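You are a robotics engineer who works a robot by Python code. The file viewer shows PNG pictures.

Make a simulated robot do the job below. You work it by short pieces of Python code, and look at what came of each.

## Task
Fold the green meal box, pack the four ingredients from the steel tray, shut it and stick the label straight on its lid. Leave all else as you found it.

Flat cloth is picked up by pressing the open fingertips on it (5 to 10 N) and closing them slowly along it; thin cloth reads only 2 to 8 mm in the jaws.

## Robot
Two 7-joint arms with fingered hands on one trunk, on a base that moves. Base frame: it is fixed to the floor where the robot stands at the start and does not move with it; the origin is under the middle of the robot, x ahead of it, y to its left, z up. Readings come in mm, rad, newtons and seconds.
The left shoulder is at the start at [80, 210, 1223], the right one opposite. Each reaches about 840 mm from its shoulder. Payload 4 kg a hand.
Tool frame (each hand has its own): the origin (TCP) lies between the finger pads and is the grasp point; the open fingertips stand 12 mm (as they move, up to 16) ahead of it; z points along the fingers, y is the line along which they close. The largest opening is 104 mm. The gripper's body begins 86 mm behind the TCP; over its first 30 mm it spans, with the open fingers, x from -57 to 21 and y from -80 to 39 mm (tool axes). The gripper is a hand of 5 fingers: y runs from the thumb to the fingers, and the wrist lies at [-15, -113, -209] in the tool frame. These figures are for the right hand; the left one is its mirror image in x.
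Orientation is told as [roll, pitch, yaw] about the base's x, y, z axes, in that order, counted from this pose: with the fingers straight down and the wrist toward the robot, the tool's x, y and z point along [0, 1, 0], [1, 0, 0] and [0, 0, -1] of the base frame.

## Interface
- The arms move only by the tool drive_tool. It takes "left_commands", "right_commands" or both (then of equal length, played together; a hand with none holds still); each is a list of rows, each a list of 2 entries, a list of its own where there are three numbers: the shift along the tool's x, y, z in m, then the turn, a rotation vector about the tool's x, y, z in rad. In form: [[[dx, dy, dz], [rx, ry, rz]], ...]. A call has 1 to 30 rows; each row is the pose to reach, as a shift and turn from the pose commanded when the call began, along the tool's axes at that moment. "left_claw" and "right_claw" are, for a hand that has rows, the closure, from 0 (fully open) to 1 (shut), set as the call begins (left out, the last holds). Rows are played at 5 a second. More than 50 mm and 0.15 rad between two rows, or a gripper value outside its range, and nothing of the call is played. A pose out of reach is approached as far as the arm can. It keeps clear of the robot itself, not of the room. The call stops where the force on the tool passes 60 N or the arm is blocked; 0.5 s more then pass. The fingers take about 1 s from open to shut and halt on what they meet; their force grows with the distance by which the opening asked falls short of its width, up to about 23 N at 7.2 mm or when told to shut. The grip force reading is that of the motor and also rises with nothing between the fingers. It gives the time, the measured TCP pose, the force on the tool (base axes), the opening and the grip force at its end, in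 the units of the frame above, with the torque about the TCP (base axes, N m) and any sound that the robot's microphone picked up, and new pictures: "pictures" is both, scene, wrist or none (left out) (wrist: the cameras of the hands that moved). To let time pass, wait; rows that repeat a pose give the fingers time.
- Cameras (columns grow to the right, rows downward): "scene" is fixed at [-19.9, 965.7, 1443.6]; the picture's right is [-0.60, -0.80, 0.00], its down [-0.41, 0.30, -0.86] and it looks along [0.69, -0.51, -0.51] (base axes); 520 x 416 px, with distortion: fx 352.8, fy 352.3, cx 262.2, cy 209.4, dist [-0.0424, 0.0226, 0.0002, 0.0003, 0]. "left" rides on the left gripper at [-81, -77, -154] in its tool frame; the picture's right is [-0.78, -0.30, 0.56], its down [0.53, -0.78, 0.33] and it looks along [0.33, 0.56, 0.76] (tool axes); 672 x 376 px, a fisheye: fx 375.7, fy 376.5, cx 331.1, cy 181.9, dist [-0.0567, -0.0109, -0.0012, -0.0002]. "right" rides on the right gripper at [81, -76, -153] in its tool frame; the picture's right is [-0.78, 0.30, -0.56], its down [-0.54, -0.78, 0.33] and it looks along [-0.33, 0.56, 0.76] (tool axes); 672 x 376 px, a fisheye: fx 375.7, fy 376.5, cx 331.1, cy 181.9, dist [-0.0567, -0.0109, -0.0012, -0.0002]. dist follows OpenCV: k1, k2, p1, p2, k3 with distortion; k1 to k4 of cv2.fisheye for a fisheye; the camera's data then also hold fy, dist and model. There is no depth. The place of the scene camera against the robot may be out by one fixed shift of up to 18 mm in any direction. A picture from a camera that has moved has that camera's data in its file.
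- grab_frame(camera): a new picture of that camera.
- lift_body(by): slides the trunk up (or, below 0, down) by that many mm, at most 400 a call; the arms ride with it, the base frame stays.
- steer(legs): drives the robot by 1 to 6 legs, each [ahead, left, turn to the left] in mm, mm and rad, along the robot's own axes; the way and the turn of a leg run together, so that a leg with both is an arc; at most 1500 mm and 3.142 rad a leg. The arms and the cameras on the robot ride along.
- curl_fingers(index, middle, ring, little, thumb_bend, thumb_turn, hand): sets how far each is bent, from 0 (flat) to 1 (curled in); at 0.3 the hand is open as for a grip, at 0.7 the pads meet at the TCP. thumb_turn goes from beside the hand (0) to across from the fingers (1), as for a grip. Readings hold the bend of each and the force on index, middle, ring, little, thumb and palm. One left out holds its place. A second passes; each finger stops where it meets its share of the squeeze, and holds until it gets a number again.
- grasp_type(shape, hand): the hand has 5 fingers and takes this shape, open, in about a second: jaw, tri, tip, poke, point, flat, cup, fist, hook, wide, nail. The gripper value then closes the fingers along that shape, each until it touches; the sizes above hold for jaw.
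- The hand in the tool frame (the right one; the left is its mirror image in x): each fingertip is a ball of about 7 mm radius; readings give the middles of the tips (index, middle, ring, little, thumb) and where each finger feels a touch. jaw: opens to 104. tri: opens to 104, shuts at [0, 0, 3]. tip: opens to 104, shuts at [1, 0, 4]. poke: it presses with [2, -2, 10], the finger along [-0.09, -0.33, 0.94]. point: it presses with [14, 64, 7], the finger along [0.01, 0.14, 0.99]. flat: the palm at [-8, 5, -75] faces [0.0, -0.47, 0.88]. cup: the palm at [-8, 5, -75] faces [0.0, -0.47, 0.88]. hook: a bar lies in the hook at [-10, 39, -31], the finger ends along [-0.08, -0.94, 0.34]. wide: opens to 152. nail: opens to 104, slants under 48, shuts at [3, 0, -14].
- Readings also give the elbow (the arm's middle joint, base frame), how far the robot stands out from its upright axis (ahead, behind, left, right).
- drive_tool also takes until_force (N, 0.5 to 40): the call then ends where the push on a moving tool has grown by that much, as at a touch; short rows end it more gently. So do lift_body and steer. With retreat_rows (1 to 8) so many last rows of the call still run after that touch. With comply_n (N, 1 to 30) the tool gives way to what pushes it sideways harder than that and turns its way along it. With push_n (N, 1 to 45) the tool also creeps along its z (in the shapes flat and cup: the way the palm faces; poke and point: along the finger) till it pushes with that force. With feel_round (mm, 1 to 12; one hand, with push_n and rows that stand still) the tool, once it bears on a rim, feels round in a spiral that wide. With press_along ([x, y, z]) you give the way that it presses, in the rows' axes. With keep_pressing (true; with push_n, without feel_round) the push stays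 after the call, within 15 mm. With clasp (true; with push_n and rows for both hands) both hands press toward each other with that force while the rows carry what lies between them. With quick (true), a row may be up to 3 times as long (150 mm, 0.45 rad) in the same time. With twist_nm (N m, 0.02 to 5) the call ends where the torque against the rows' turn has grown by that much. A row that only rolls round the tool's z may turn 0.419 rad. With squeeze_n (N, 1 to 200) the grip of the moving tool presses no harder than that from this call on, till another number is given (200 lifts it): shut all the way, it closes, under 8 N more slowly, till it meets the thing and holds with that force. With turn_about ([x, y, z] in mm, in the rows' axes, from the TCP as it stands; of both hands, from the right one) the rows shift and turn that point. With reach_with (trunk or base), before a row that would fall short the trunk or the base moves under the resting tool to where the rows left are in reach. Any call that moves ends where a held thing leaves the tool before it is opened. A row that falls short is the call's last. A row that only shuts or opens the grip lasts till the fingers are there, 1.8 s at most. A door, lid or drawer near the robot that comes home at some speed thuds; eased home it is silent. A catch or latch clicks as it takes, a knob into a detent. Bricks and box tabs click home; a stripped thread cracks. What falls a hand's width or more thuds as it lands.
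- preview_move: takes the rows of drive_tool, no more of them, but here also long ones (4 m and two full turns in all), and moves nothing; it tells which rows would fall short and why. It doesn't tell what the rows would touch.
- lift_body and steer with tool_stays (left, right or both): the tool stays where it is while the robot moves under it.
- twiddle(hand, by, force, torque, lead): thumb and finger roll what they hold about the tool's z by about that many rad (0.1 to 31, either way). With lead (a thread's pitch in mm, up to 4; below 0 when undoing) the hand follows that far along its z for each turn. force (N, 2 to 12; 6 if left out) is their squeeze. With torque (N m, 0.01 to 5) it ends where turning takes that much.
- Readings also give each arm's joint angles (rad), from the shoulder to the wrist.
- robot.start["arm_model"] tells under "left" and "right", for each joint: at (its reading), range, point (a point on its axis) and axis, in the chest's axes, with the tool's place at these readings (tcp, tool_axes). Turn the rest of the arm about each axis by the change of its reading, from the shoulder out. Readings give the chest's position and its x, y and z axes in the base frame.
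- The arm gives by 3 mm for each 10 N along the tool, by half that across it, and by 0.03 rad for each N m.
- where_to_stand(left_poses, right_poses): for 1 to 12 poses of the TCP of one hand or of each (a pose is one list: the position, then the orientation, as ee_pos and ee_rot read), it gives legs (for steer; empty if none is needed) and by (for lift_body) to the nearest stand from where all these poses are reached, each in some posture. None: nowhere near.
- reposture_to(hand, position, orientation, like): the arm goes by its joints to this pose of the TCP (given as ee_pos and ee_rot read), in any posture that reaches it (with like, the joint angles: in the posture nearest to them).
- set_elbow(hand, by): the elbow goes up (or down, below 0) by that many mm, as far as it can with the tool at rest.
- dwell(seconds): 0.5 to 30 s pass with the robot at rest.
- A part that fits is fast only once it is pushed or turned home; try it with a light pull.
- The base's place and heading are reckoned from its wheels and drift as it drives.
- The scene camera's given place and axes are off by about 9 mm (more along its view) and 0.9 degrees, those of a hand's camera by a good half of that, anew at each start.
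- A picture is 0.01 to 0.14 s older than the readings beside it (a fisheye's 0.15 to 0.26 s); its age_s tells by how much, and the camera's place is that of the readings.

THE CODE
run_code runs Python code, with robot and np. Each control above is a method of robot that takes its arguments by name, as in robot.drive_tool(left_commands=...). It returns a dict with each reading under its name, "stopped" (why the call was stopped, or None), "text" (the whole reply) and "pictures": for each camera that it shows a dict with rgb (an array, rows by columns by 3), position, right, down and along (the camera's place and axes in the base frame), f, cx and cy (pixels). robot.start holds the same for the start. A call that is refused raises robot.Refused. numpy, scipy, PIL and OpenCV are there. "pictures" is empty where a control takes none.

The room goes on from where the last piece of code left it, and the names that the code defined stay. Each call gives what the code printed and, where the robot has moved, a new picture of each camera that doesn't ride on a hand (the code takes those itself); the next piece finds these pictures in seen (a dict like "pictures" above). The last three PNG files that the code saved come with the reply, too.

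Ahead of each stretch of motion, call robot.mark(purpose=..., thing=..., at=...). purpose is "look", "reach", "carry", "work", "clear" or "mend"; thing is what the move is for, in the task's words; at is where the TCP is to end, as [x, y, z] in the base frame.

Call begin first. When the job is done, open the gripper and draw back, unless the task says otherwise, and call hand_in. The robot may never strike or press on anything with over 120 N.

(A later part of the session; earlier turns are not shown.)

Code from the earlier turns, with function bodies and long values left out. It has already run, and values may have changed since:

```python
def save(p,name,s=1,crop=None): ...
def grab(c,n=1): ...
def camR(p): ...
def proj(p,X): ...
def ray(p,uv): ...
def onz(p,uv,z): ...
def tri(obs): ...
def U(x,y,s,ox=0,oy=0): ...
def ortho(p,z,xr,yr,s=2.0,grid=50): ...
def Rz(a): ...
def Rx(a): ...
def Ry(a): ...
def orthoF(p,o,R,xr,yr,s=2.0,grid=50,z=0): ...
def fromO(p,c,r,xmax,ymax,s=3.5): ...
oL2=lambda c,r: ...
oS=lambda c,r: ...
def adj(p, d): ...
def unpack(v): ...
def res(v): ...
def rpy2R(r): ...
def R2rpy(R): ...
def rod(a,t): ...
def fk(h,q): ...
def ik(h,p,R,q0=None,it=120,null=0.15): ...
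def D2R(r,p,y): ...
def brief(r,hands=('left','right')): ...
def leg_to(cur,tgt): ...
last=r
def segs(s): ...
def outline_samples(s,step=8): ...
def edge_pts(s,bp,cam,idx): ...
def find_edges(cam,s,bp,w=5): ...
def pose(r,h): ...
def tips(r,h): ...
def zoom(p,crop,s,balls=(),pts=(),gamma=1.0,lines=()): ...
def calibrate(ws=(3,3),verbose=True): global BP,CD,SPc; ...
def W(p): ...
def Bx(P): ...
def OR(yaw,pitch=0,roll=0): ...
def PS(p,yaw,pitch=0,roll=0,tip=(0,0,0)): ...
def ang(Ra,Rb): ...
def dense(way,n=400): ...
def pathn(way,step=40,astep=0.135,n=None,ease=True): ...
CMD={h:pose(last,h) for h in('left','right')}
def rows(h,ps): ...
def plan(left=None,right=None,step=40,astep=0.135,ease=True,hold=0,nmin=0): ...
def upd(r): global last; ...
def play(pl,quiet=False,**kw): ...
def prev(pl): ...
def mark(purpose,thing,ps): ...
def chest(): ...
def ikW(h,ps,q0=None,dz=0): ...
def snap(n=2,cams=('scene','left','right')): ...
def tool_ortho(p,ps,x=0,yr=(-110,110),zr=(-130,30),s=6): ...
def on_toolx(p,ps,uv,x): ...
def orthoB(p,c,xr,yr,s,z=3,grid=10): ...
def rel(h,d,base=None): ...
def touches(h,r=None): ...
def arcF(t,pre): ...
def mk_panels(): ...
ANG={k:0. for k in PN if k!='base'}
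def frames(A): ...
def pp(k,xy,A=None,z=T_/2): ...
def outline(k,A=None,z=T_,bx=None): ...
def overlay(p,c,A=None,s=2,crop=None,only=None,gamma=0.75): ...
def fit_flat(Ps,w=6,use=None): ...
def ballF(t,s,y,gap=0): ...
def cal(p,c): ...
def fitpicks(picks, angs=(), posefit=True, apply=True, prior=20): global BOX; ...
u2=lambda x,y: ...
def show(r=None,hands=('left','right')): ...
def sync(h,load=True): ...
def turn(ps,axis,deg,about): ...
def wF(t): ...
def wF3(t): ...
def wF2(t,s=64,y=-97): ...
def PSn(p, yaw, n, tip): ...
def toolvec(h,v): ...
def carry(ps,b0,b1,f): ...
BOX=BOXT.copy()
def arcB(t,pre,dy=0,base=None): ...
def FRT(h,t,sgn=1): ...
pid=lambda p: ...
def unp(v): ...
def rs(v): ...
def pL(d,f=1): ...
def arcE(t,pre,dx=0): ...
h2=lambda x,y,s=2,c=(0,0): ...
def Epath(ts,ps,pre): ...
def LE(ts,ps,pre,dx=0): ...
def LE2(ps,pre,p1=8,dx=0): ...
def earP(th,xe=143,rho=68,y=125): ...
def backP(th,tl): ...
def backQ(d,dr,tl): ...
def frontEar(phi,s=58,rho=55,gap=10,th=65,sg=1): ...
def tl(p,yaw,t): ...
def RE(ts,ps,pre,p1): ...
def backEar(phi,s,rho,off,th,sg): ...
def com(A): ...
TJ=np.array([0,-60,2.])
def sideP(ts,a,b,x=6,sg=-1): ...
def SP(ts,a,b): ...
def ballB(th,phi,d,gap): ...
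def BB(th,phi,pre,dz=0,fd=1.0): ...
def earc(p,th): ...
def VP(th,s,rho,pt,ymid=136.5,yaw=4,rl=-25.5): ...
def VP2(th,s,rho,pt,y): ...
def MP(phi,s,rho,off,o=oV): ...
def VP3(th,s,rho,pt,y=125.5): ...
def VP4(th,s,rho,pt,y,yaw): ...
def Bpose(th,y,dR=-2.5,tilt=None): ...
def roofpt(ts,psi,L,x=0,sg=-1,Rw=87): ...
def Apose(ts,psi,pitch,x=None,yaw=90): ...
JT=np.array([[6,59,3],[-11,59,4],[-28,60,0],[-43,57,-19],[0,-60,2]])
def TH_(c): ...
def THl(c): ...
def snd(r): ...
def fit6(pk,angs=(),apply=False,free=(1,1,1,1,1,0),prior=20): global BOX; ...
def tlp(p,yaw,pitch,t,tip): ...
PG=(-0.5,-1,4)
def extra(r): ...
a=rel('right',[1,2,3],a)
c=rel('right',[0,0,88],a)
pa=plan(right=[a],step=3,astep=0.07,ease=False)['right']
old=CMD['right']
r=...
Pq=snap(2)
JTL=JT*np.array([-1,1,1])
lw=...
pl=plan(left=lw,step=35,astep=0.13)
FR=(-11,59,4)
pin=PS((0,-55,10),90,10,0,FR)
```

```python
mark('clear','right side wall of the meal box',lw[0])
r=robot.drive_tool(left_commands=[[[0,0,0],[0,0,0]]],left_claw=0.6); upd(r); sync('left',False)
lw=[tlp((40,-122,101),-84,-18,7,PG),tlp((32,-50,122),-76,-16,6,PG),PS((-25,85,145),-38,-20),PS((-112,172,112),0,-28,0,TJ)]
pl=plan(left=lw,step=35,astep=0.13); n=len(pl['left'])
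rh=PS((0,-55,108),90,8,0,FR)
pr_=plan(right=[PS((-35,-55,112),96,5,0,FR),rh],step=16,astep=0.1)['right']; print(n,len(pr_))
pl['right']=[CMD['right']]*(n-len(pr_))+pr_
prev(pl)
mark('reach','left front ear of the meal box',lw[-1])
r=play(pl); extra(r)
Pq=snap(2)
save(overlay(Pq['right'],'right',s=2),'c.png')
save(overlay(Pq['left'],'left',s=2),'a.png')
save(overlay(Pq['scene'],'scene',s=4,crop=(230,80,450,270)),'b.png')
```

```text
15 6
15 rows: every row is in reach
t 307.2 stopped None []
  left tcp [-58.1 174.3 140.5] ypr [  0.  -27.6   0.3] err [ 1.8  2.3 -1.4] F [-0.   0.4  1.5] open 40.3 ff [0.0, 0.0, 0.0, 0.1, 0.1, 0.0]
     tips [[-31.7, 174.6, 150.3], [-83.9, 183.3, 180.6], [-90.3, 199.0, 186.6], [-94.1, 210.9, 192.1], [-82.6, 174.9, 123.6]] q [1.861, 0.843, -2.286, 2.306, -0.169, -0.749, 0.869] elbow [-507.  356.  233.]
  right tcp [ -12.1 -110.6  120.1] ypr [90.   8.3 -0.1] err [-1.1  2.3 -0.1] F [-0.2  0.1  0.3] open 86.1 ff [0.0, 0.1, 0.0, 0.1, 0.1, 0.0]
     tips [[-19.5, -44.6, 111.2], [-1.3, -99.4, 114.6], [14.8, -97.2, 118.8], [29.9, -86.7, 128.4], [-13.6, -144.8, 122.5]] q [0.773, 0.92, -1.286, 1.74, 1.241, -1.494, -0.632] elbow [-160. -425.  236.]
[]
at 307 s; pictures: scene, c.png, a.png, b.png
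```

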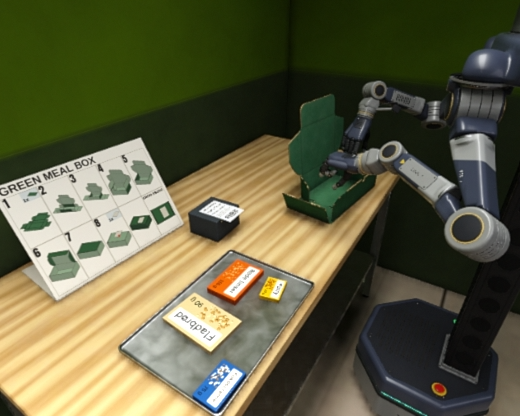

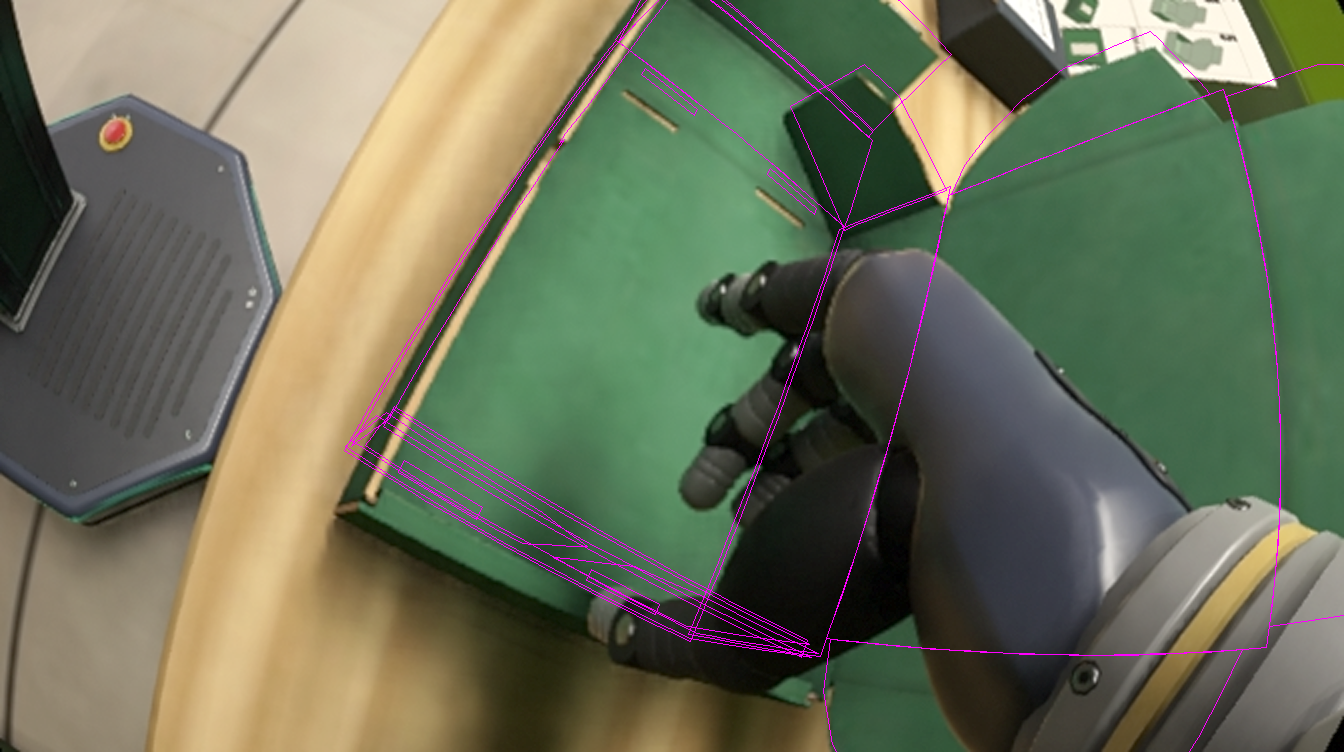

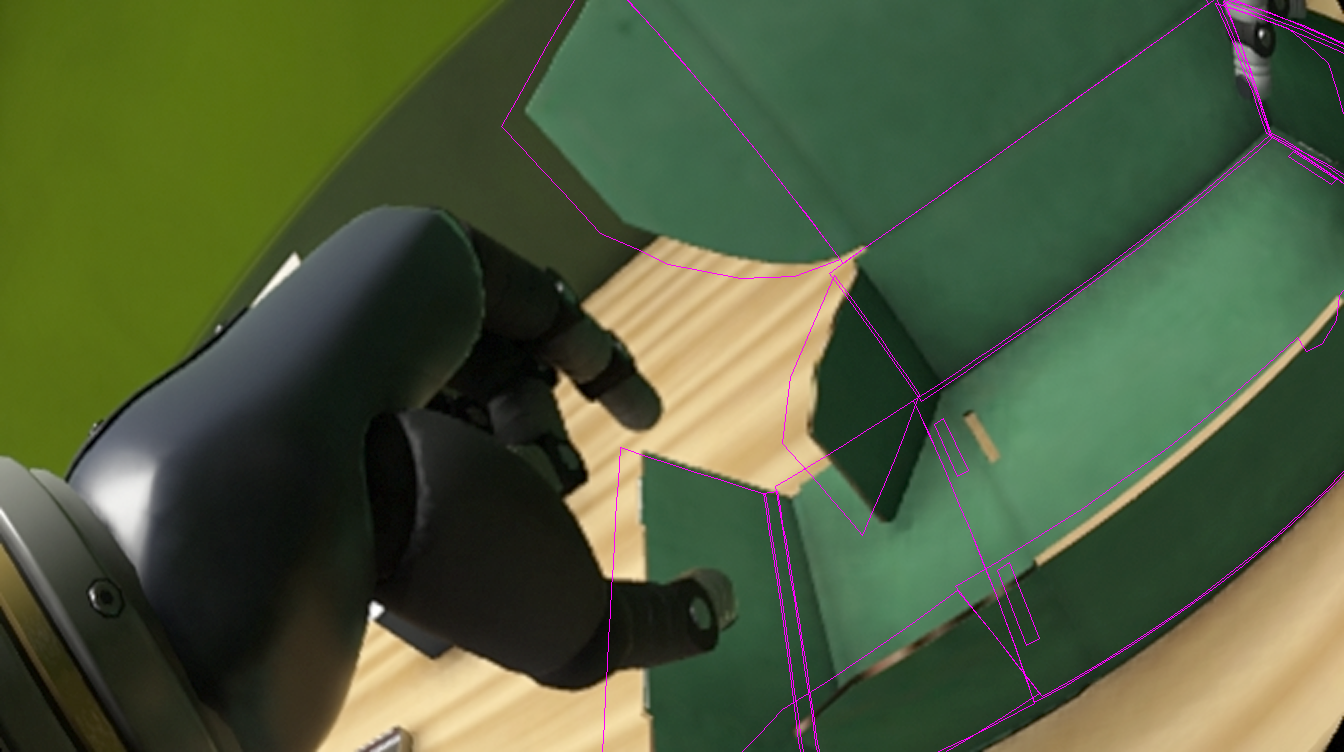

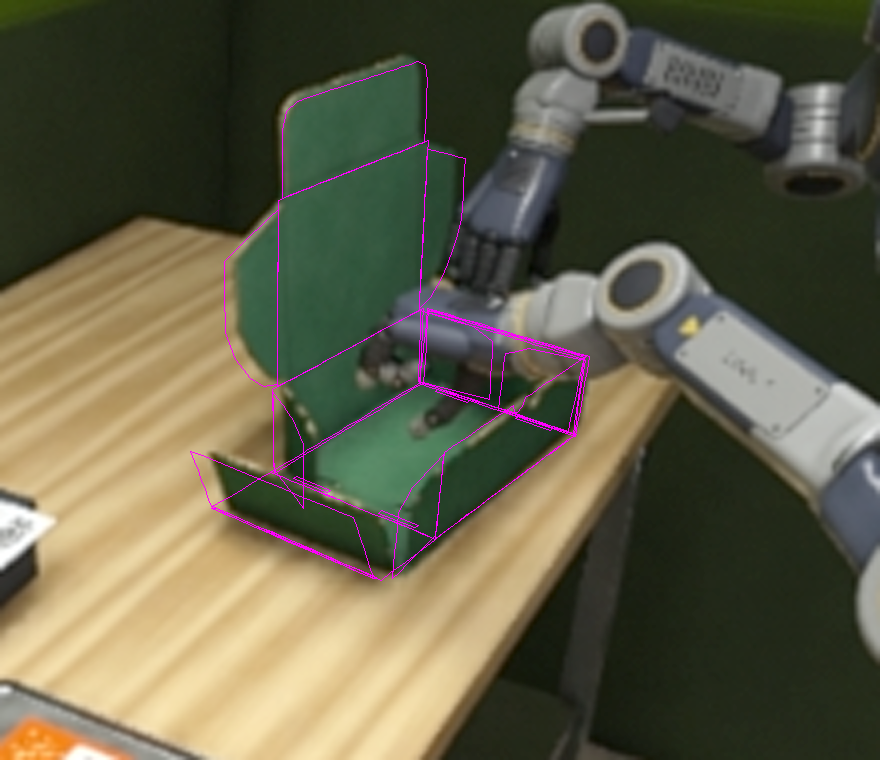

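```python
ANG.update(front=90,back=86,lid=0)
pk=[('left',Pq['left'],'base',(45.5,121.3),1.5,h2(982,436)),('left',Pq['left'],'front',(-169.4,125),1.5,h2(1037,562)),('left',Pq['left'],'back',(170,125),1.5,h2(858,256)),
    ('left',Pq['left'],'inL',(81,298),1.5,h2(643,455)),('left',Pq['left'],'ebL',(90.3,206.5),1.5,h2(885,520)),('left',Pq['left'],'dustL',(307,190.2),3,h2(526,110)),
    ('right',Pq['right'],'base',(-45.5,121.3),1.5,h2(651,111)),('right',Pq['right'],'base',(45.5,121.3),1.5,h2(780,207)),('right',Pq['right'],'base',(-87.5,-128),0,h2(336,513)),('right',Pq['right'],'front',(-169.4,-125),1.5,h2(372,497))]
v=fit6(pk,angs=('front','back','lid','inL','ebL'),apply=True,free=(1,1,1,0,0,0))
mark('reach','left front ear of the meal box',CMD['left'])
r=robot.grasp_type(shape='jaw',hand='left'); upd(r); show()
save(overlay(Pq['right'],'right',s=2),'c.png')
save(overlay(Pq['left'],'left',s=2),'a.png')
```

```text
dx,dy,yaw,roll,pitch,dz [  2.74 -17.81   2.9    0.     0.     0.  ] {'front': 90.3, 'back': 83.4, 'lid': 2.2, 'inL': 37.4, 'ebL': 51.8} res [1.1 1.9 2.5 2.5 1.  1.7 0.9 1.  1.  0.7]
t 308.1 stopped None []
  left tcp [-51.  194.9 140.4] ypr [ -2.9 -27.6   0.3] err [ 2.   2.2 -1.5] F [-0.1  0.4  0.9] open 100.5 ff [0.1, 0.1, 0.0, 0.0, 0.1, 0.0]
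     tips [[-1.8, 186.1, 162.7], [-0.5, 203.6, 161.6], [-3.9, 219.5, 162.6], [-10.5, 237.0, 178.1], [-102.3, 197.5, 111.1]] q [1.861, 0.843, -2.286, 2.306, -0.168, -0.749, 0.867] elbow [-490.  399.  233.]
  right tcp [-19.4 -91.9 120.2] ypr [87.1  8.3 -0.1] err [-0.9  2.3  0. ] F [-0.1 -0.1  0.9] open 86.1 ff [0.0, 0.0, 0.0, 0.1, 0.1, 0.0]
     tips [[-23.4, -25.6, 111.3], [-8.1, -81.3, 114.7], [8.1, -80.0, 118.9], [23.7, -70.2, 128.5], [-22.7, -126.0, 122.6]] q [0.773, 0.92, -1.285, 1.74, 1.241, -1.494, -0.632] elbow [-185. -398.  237.]
at 308 s; pictures: scene, c.png, a.png
```

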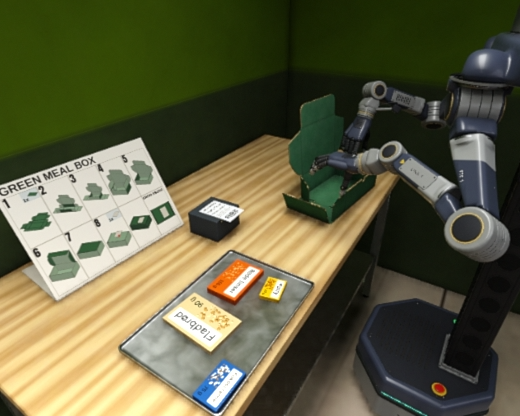

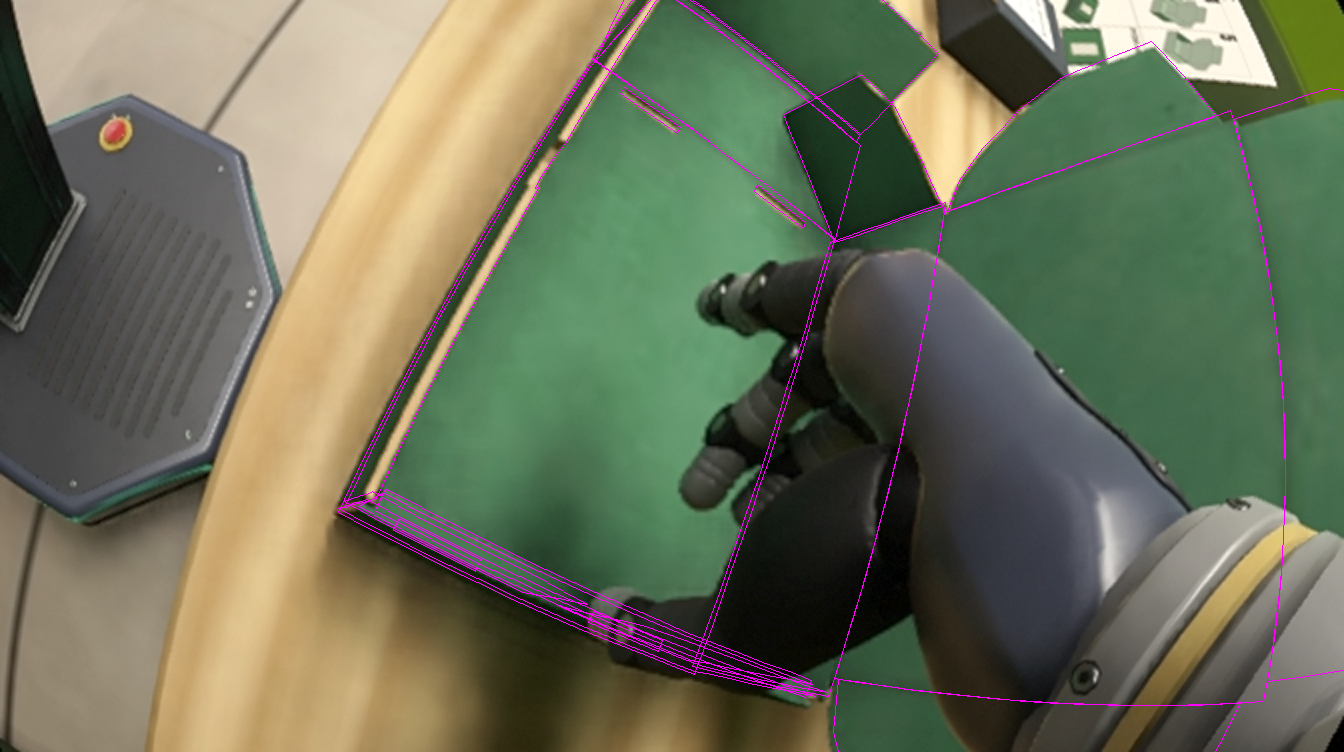

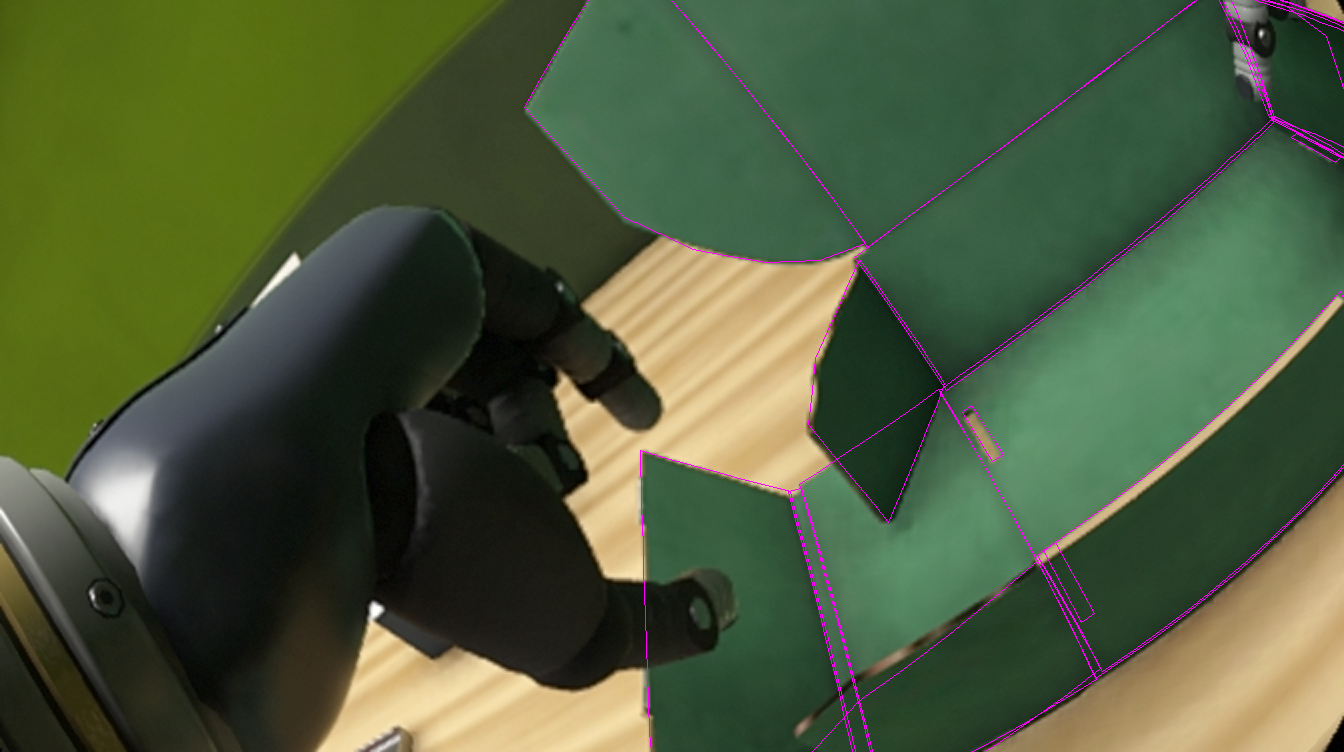

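```python
ANG['efL']=3
sync('left',False); sync('right',False)
rp=[PS((0,-58,105),90,9,0,FR),PS((0,-55,60),90,10,0,FR),PS((0,-55,16),90,10,0,FR)]
lp=[PS((-108,178,95),0,-28,0,TJ),PS((-105,174,54),0,-28,0,TJ)]
pl=plan(left=lp,right=rp,step=16,astep=0.1); print(len(pl['left'])); prev(pl)
mark('reach','base of the meal box',rp[-1])
r=play(pl,right_claw=0.0); extra(r)
mark('work','base of the meal box',rel('right',[0,0,-7]))
r=robot.drive_tool(right_commands=[[[0,0,0],[0,0,0]]]*4,push_n=22,keep_pressing=True,press_along=toolvec('right',(0,0,-1))); upd(r); show(); extra(r)
```

```text
9
9 rows: every row is in reach
t 311.1 stopped None []
  left tcp [-56.3 172.3  85.1] ypr [ -0.5 -28.2   0.1] err [-3.3 -1.7  1.2] F [-0.6  0.  -0.2] open 103.2 ff [0.0, 0.0, 0.0, 0.1, 0.0, 0.1]
     tips [[-7.1, 165.4, 107.9], [-2.2, 182.8, 110.3], [-4.2, 198.6, 112.7], [-14.9, 215.4, 126.6], [-108.4, 172.8, 54.3]] q [1.733, 0.84, -2.498, 2.164, -0.621, -0.815, 1.311] elbow [-461.  407.  234.]
  right tcp [ -10.8 -111.8   31.4] ypr [90.3  9.9  0.5] err [0.2 0.6 1.2] F [-0.1  0.8 -0.1] open 96.6 ff [0.0, 0.0, 0.0, 0.1, 0.1, 0.0]
     tips [[-17.1, -55.1, 19.2], [0.3, -55.4, 17.1], [15.8, -53.3, 19.6], [32.1, -54.8, 39.6], [-10.6, -170.1, 40.2]] q [0.833, 0.799, -1.414, 1.562, 1.159, -1.374, -0.881] elbow [-210. -392.  210.]
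[]
t 312.4 stopped None []
  left tcp [-55.9 172.   86.5] ypr [ -0.6 -28.2   0.3] err [-3.  -2.   2.6] F [-0.4  0.3  0.7] open 103.2 ff [0.0, 0.1, 0.0, 0.0, 0.1, 0.0]
     tips [[-6.7, 165.0, 109.3], [-1.9, 182.4, 111.8], [-3.9, 198.2, 114.2], [-14.6, 215.0, 128.2], [-108.1, 172.6, 55.7]] q [1.731, 0.838, -2.494, 2.161, -0.618, -0.813, 1.311] elbow [-461.  407.  234.]
     mean F [ 0.09 -0.1  -0.12]
  right tcp [  -9.8 -111.    21.5] ypr [90.1  7.8 -0.4] err [ 1.2  1.4 -8.7] F [-1.1 -1.8 18.6] open 94.6 ff [0.0, 18.5, 0.0, 0.0, 0.0, 0.0]
     tips [[-15.8, -53.9, 11.3], [0.1, -54.5, 10.2], [17.1, -52.2, 12.2], [33.1, -54.1, 31.8], [-9.8, -169.6, 28.2]] q [0.859, 0.763, -1.422, 1.546, 1.154, -1.333, -0.93] elbow [-220. -394.  207.]
     mean F [-0.52 -1.   10.93]
   touches right [(1, [-1.4, -54.4, 2.2], 'off', [-1.4, 0.1, -8.0])]
['right_still pressing with: 22']
at 312 s; pictures: scene
```

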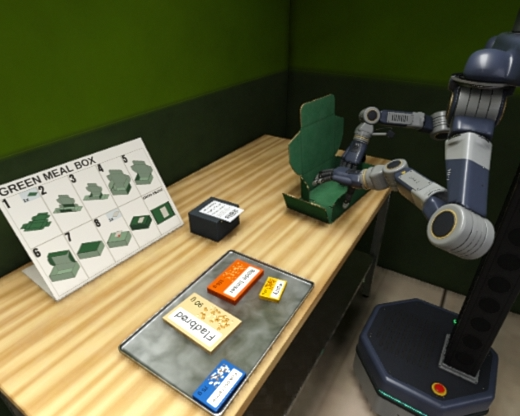

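```python
lp=[PS((-85,177,54),0,-27,0,TJ),PS((-60,178,54),0,-20,0,TJ),PS((-56,178,54),0,0,0,TJ),PS((-56,150,54),0,0,0,TJ),PS((-56,120,54),0,0,0,TJ)]
pl=plan(left=lp,step=12,astep=0.09); print(len(pl['left'])); prev(pl)
mark('work','left ears of the meal box',lp[-1])
r=play(pl); extra(r); show(last,('right',))
Pq=snap(2)
ANG.update(efL=115,ebL=118)
save(overlay(Pq['right'],'right',s=2),'c.png')
save(overlay(Pq['left'],'left',s=2),'a.png')
```

```text
14
14 rows: every row is in reach
t 317.7 stopped None []
  left tcp [  1.7 120.1  59.3] ypr [-0.3 -0.3  0. ] err [-2.3  0.1  3.3] F [1.1 4.9 0.6] open 97.5 ff [1.7, 0.0, 0.0, 0.0, 3.0, 0.0]
     tips [[60.4, 114.3, 57.3], [61.3, 130.8, 56.3], [60.6, 146.6, 59.4], [58.3, 163.2, 78.6], [-60.1, 123.3, 59.5]] q [0.864, 0.934, -1.773, 1.881, 0.346, -1.251, 1.066] elbow [-264.  395.  247.]
   touches left [(0, [67.9, 111.2, 52.2], 'off', [7.5, -3.1, -5.1]), (4, [-68.9, 119.4, 56.0], 'off', [-8.8, -3.9, -3.4])]
['right_still pressing with: 22']
t 317.7 stopped None []
  right tcp [  -9.8 -111.1   21.8] ypr [90.1  7.3 -0.6] err [ 1.2  1.3 -8.4] F [-1.  -5.1 21.2] open 96.6 ff [0.0, 21.2, 0.1, 0.0, 0.0, 0.0]
     tips [[-15.7, -53.9, 12.1], [0.9, -53.2, 10.5], [17.1, -52.2, 13.1], [32.6, -53.1, 33.1], [-9.4, -171.1, 28.6]] q [0.867, 0.761, -1.422, 1.552, 1.157, -1.333, -0.937] elbow [-220. -393.  203.]
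   touches right [(1, [-2.1, -50.9, 3.1], 'off', [-2.9, 2.3, -7.4])]
at 318 s; pictures: scene, c.png, a.png
```

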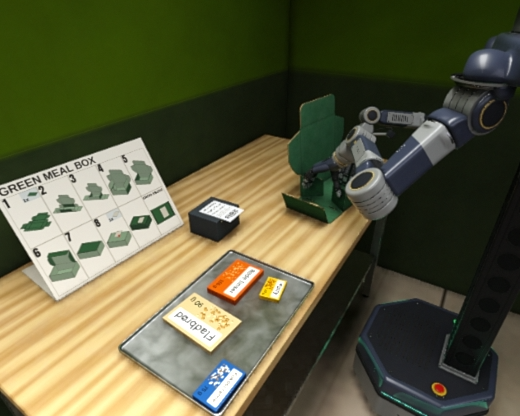

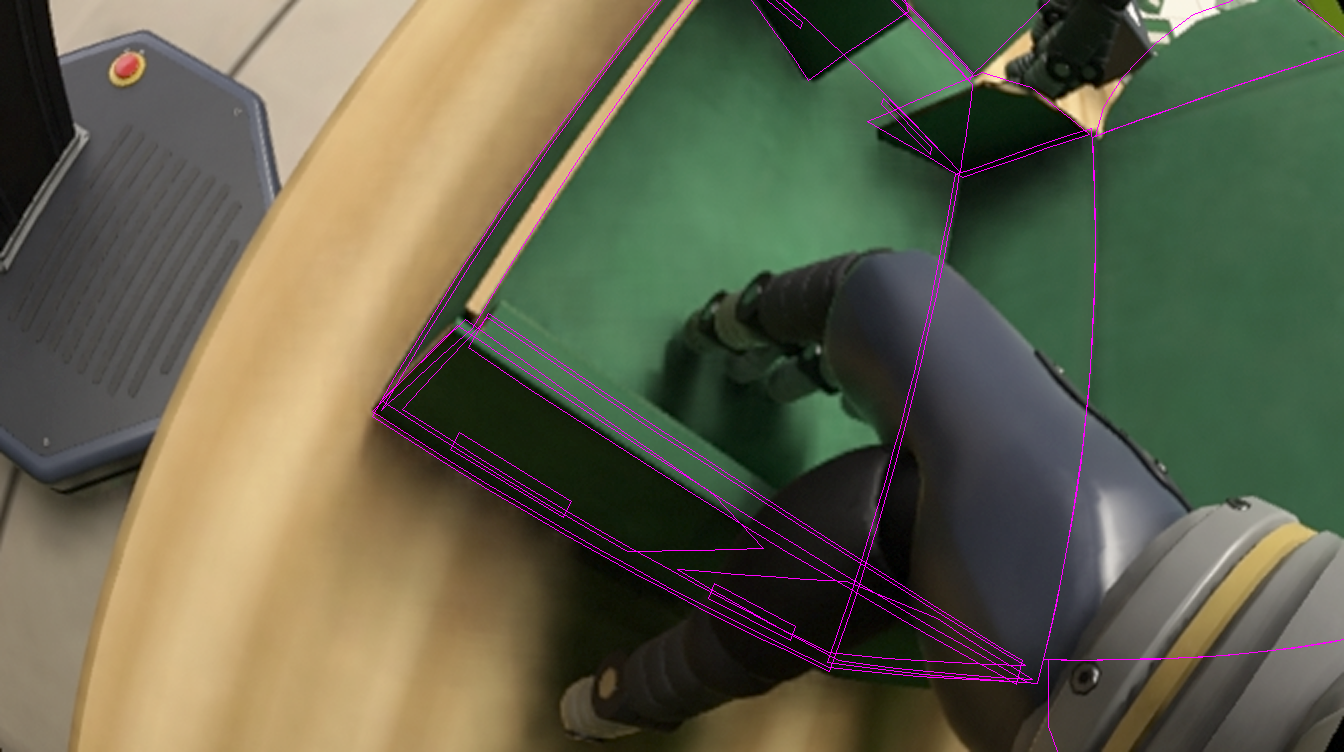

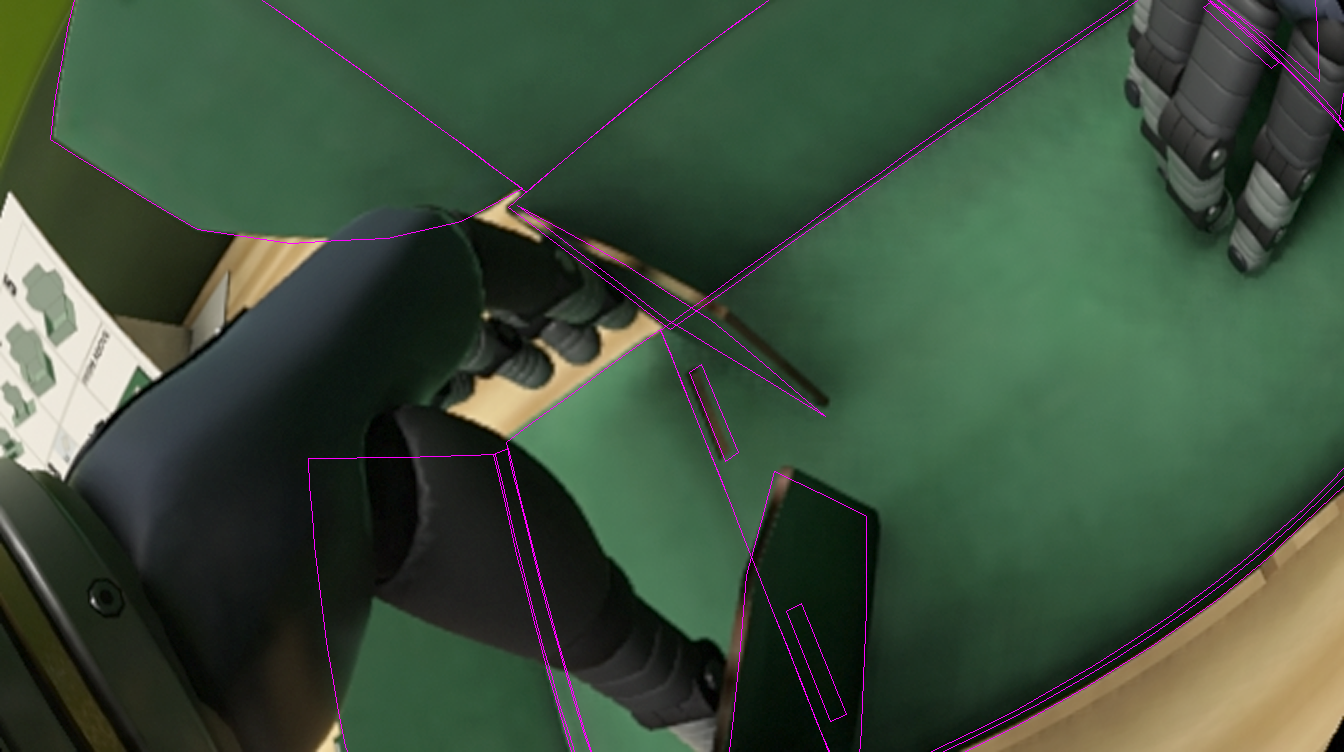

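```python
lp=[PS((-55,62,50),0,0,0,TJ)]
pl=plan(left=lp,step=5,ease=False); print(len(pl['left']))
mark('work','left ears of the meal box',lp[-1])
r=play(pl,until_force=12); extra(r)
Pq=snap(1,('left',))
A=dict(ANG); A.update(efL=160,ebL=160)
save(overlay(Pq['left'],'left',A,s=2),'a.png')
```

```text
12
t 321.5 stopped None []
  left tcp [ 3.5 59.7 54.6] ypr [-0.4 -0.3 -0.1] err [-1.5 -2.3  2.6] F [ 0.6  0.2 -0.1] open 98.0 ff [0.0, 0.6, 0.0, 0.1, 0.6, 0.0]
     tips [[61.3, 53.9, 53.4], [63.1, 70.4, 51.6], [62.4, 86.2, 54.7], [60.1, 102.8, 73.8], [-58.6, 59.7, 55.5]] q [0.625, 0.878, -1.696, 1.808, 0.279, -1.344, 1.166] elbow [-227.  353.  233.]
   touches left [(1, [76.3, 68.2, 66.2], 'off', [13.2, -2.2, 14.6]), (4, [-68.5, 56.5, 52.6], 'off', [-9.9, -3.2, -2.8])]
['right_still pressing with: 22']
at 322 s; pictures: scene, a.png
```

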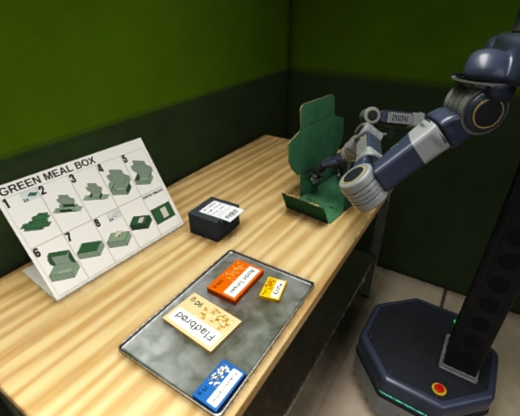

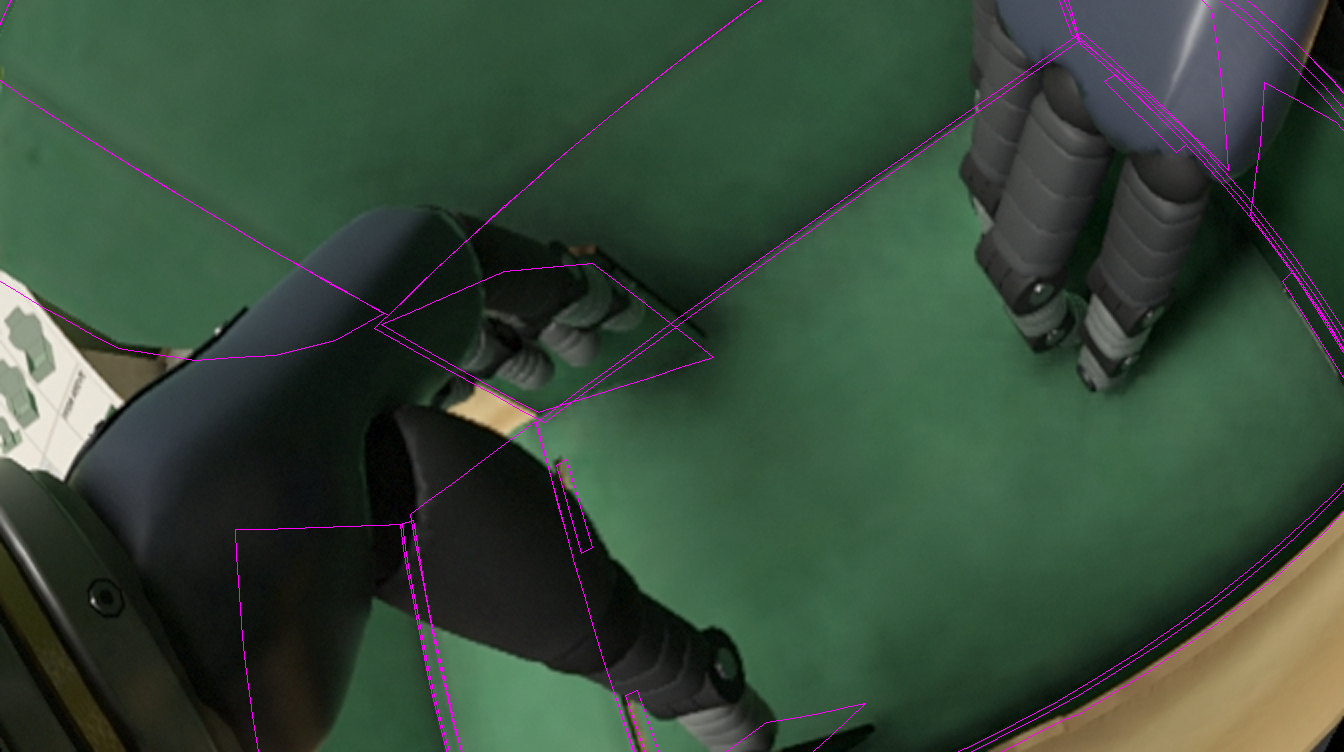

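```python
lp=[PS((-55,110,58),0,0,0,TJ),PS((-56,150,85),-5,-3,0,TJ),PS((-20,200,140),-30,-15)]
pl=plan(left=lp,step=24,astep=0.12); print(len(pl['left']))
mark('clear','left ears of the meal box',lp[-1])
r=play(pl); extra(r)
Pq=snap(2)
A=dict(ANG); A.update(efL=90,ebL=90)
save(overlay(Pq['left'],'left',A,s=2),'a.png')
save(overlay(Pq['right'],'right',A,s=2),'c.png')
```

```text
9
t 324.4 stopped None []
  left tcp [-22.5 198.3 143.1] ypr [-29.9 -15.4   0.2] err [-2.5 -1.7  3.1] F [ 0.8  0.4 -0.8] open 103.6 ff [0.1, 0.0, 0.0, 0.0, 0.1, 0.0]
     tips [[24.4, 164.2, 155.5], [33.4, 178.8, 155.7], [39.9, 193.3, 158.5], [41.8, 211.3, 176.5], [-72.2, 226.7, 126.6]] q [1.389, 1.419, -1.944, 2.047, 1.023, -0.415, 0.284] elbow [-380.  484.  387.]
['right_still pressing with: 22']
at 325 s; pictures: scene, a.png, c.png
```

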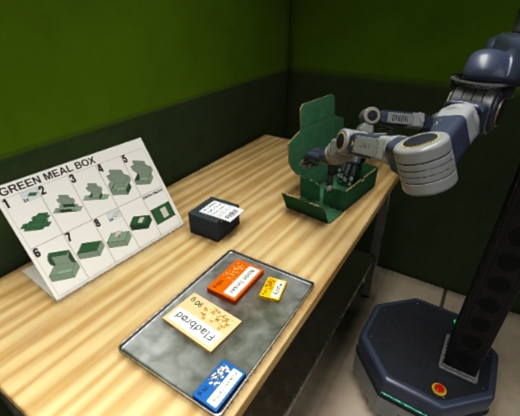

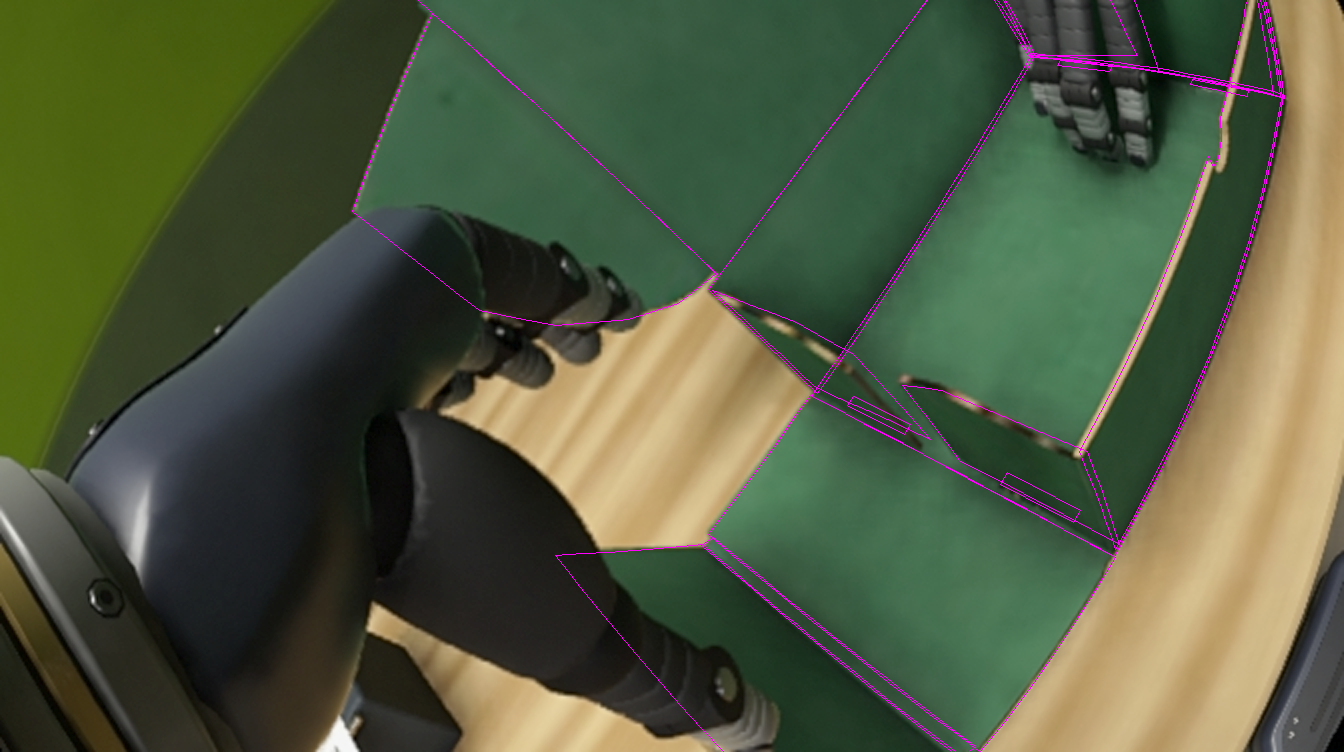

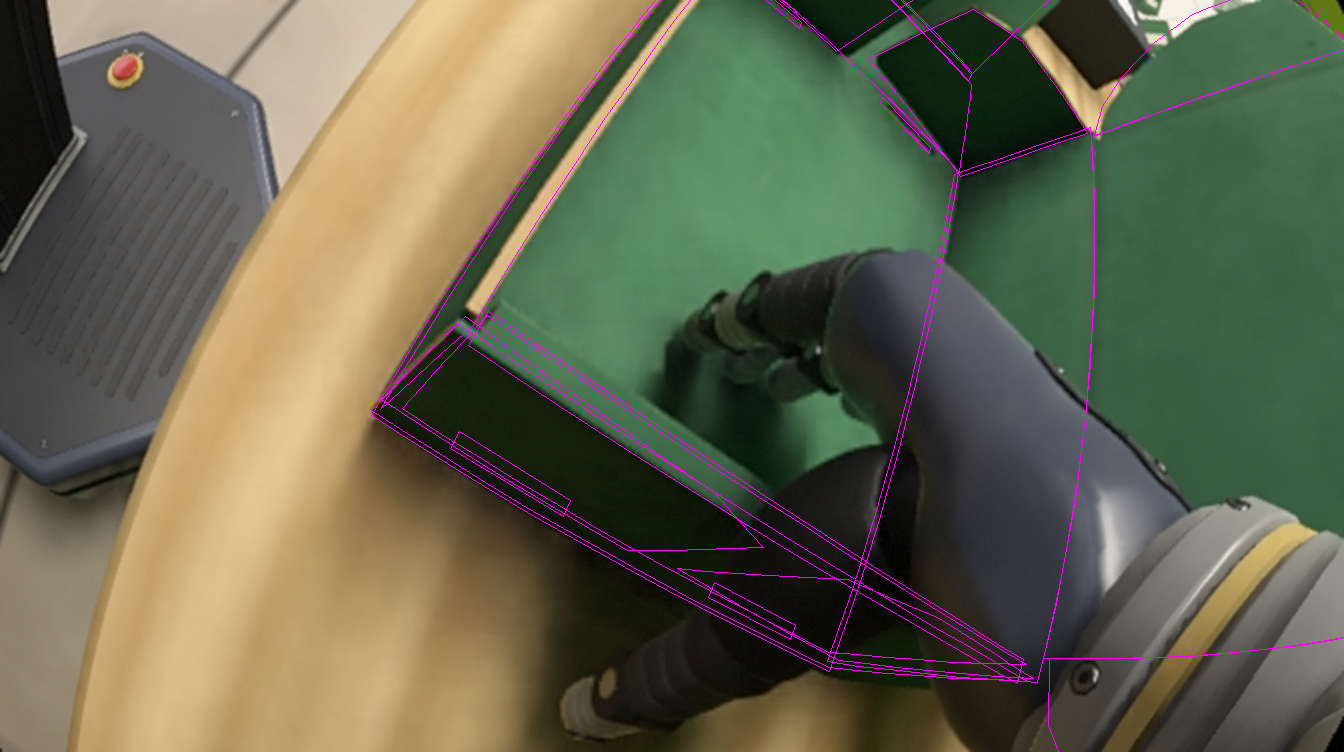

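```python
ANG.update(efL=91,ebL=87)
pl_=cal(Pq['left'],'left'); pr_=cal(Pq['right'],'right'); ps_=cal(Pq['scene'],'scene')
print('dispenser bottom corners', Bx(onz(pl_,h2(462,738),BOX[2])).round(0), Bx(onz(pr_,h2(1095,88),BOX[2])).round(0), Bx([830,500,800]).round(0))
print('roof',pp('topL',(0,218.5),z=0),pp('inL',(0,298),z=0),pp('inL',(0,228),z=0))
app=[PS((-25,275,110),-60,-30,0,TJ),PS((-5,278,45),-85,-45,0,TJ),PS((-5,243,9.5),-87,-47,0,TJ)]
pl=plan(left=app,step=28,astep=0.13); prev(pl)
for p in app:
    o=ikW('left',p); print(o[0].round(2),round(o[1],2),o[3][3:].round(0).tolist(),[Bx(p[0]+p[1]@t).round(0).tolist() for t in JTL[:4]])
```

```text
dispenser bottom corners [141. 403.   0.] [258. 431.   0.] [214. 450.  -0.]
roof [  0.   218.48   3.1 ] [  0.   256.02  74.21] [  0.   223.58  12.18]
12 rows: every row is in reach
[ 1.38  1.14 -1.7   1.5  -0.81  0.95  1.68] 0.05 [[-383.0, 459.0, 302.0], [-289.0, 432.0, 296.0], [-88.0, 414.0, 266.0], [-56.0, 358.0, 239.0]] [[22.0, 182.0, 169.0], [37.0, 190.0, 168.0], [51.0, 200.0, 172.0], [58.0, 218.0, 187.0]]
[ 0.95  0.95 -1.38  0.72 -0.76  1.71  1.21] 0.05 [[-287.0, 402.0, 246.0], [-191.0, 412.0, 224.0], [-7.0, 466.0, 157.0], [-0.0, 397.0, 147.0]] [[-4.0, 193.0, 128.0], [13.0, 194.0, 128.0], [30.0, 197.0, 131.0], [44.0, 214.0, 143.0]]
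[ 0.85  0.88 -1.34  0.62 -0.79  1.72  1.12] 0.06 [[-273.0, 379.0, 228.0], [-180.0, 387.0, 199.0], [-0.0, 434.0, 115.0], [4.0, 365.0, 107.0]] [[-7.0, 161.0, 96.0], [10.0, 161.0, 95.0], [27.0, 164.0, 99.0], [41.0, 181.0, 109.0]]
at 327 s; pictures: scene
```

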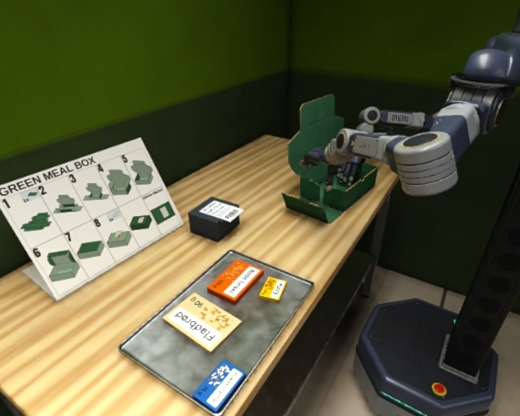

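```python
mark('reach','left side wall of the meal box',app[-1])
r=play(pl); extra(r)
tp=Bx(tips(last,'left')[4]); print(tp)
dz=9.5-tp[2]
p2=rel('left',[0,-22,dz*1.6])
r=play(plan(left=[p2],step=2.5,ease=False),until_force=3.5); extra(r); show(last,('right',))
Pq=snap(2)
save(overlay(Pq['left'],'left',s=2),'a.png')
save(overlay(Pq['scene'],'scene',s=4,crop=(230,80,450,270)),'b.png')
```

```text
t 330.6 stopped None []
  left tcp [ -4.3 202.6  58. ] ypr [-87.5 -47.    0.4] err [-1.4 -1.   3.3] F [ 0.3  0.4 -1. ] open 103.6 ff [0.0, 0.1, 0.0, 0.0, 0.0, 0.0]
     tips [[-8.6, 159.7, 98.9], [8.6, 160.2, 99.3], [24.2, 163.7, 100.9], [40.0, 180.1, 112.4], [-6.2, 242.6, 14.0]] q [0.841, 1.112, -2.037, 0.672, -0.101, 1.597, 0.916] elbow [-240.  412.  296.]
['right_still pressing with: 22']
[ -6.22 242.55  13.95]
t 332.7 stopped stopped in row 8 (left hand): the force on the tool changed by as much as was asked; the commanded pose now lies on the row's line, as far along as the tool got []
  left tcp [ -5.  191.5  53.8] ypr [-87.5 -46.9   0.7] err [ 0.1  0.3 -0. ] F [ 1.   1.6 -0.6] open 98.0 ff [0.0, 0.1, 0.0, 0.0, 1.5, 0.0]
     tips [[-9.3, 148.4, 94.6], [7.8, 149.0, 95.1], [23.5, 152.6, 96.7], [39.1, 169.1, 108.3], [-7.0, 231.5, 9.8]] q [0.841, 1.105, -2.037, 0.703, -0.108, 1.56, 0.915] elbow [-242.  414.  297.]
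   touches left [(4, [-6.9, 225.6, 11.2], 'off', [0.1, -6.0, 1.4])]
['right_still pressing with: 22', "stopped in row 8 (left hand): the force on the tool changed by as much as was asked; the commanded pose now lies on the row's line, as far along as the tool got"]
t 332.7 stopped stopped in row 8 (left hand): the force on the tool changed by as much as was asked; the commanded pose now lies on the row's line, as far along as the tool got []
  right tcp [  -8.9 -109.3   22. ] ypr [90.1  7.2 -0.6] err [ 2.1  3.1 -8.2] F [-1.5 -3.2 21.9] open 96.7 ff [0.0, 22.6, 0.0, 0.1, 0.1, 0.0]
     tips [[-14.9, -52.1, 12.4], [1.8, -51.1, 10.4], [18.0, -50.3, 13.4], [33.4, -51.2, 33.3], [-8.6, -169.2, 28.8]] q [0.869, 0.757, -1.421, 1.55, 1.161, -1.332, -0.942] elbow [-223. -391.  203.]
   touches right [(1, [-0.2, -49.6, 3.6], 'off', [-2.0, 1.5, -6.8])]
at 333 s; pictures: scene, a.png, b.png
```

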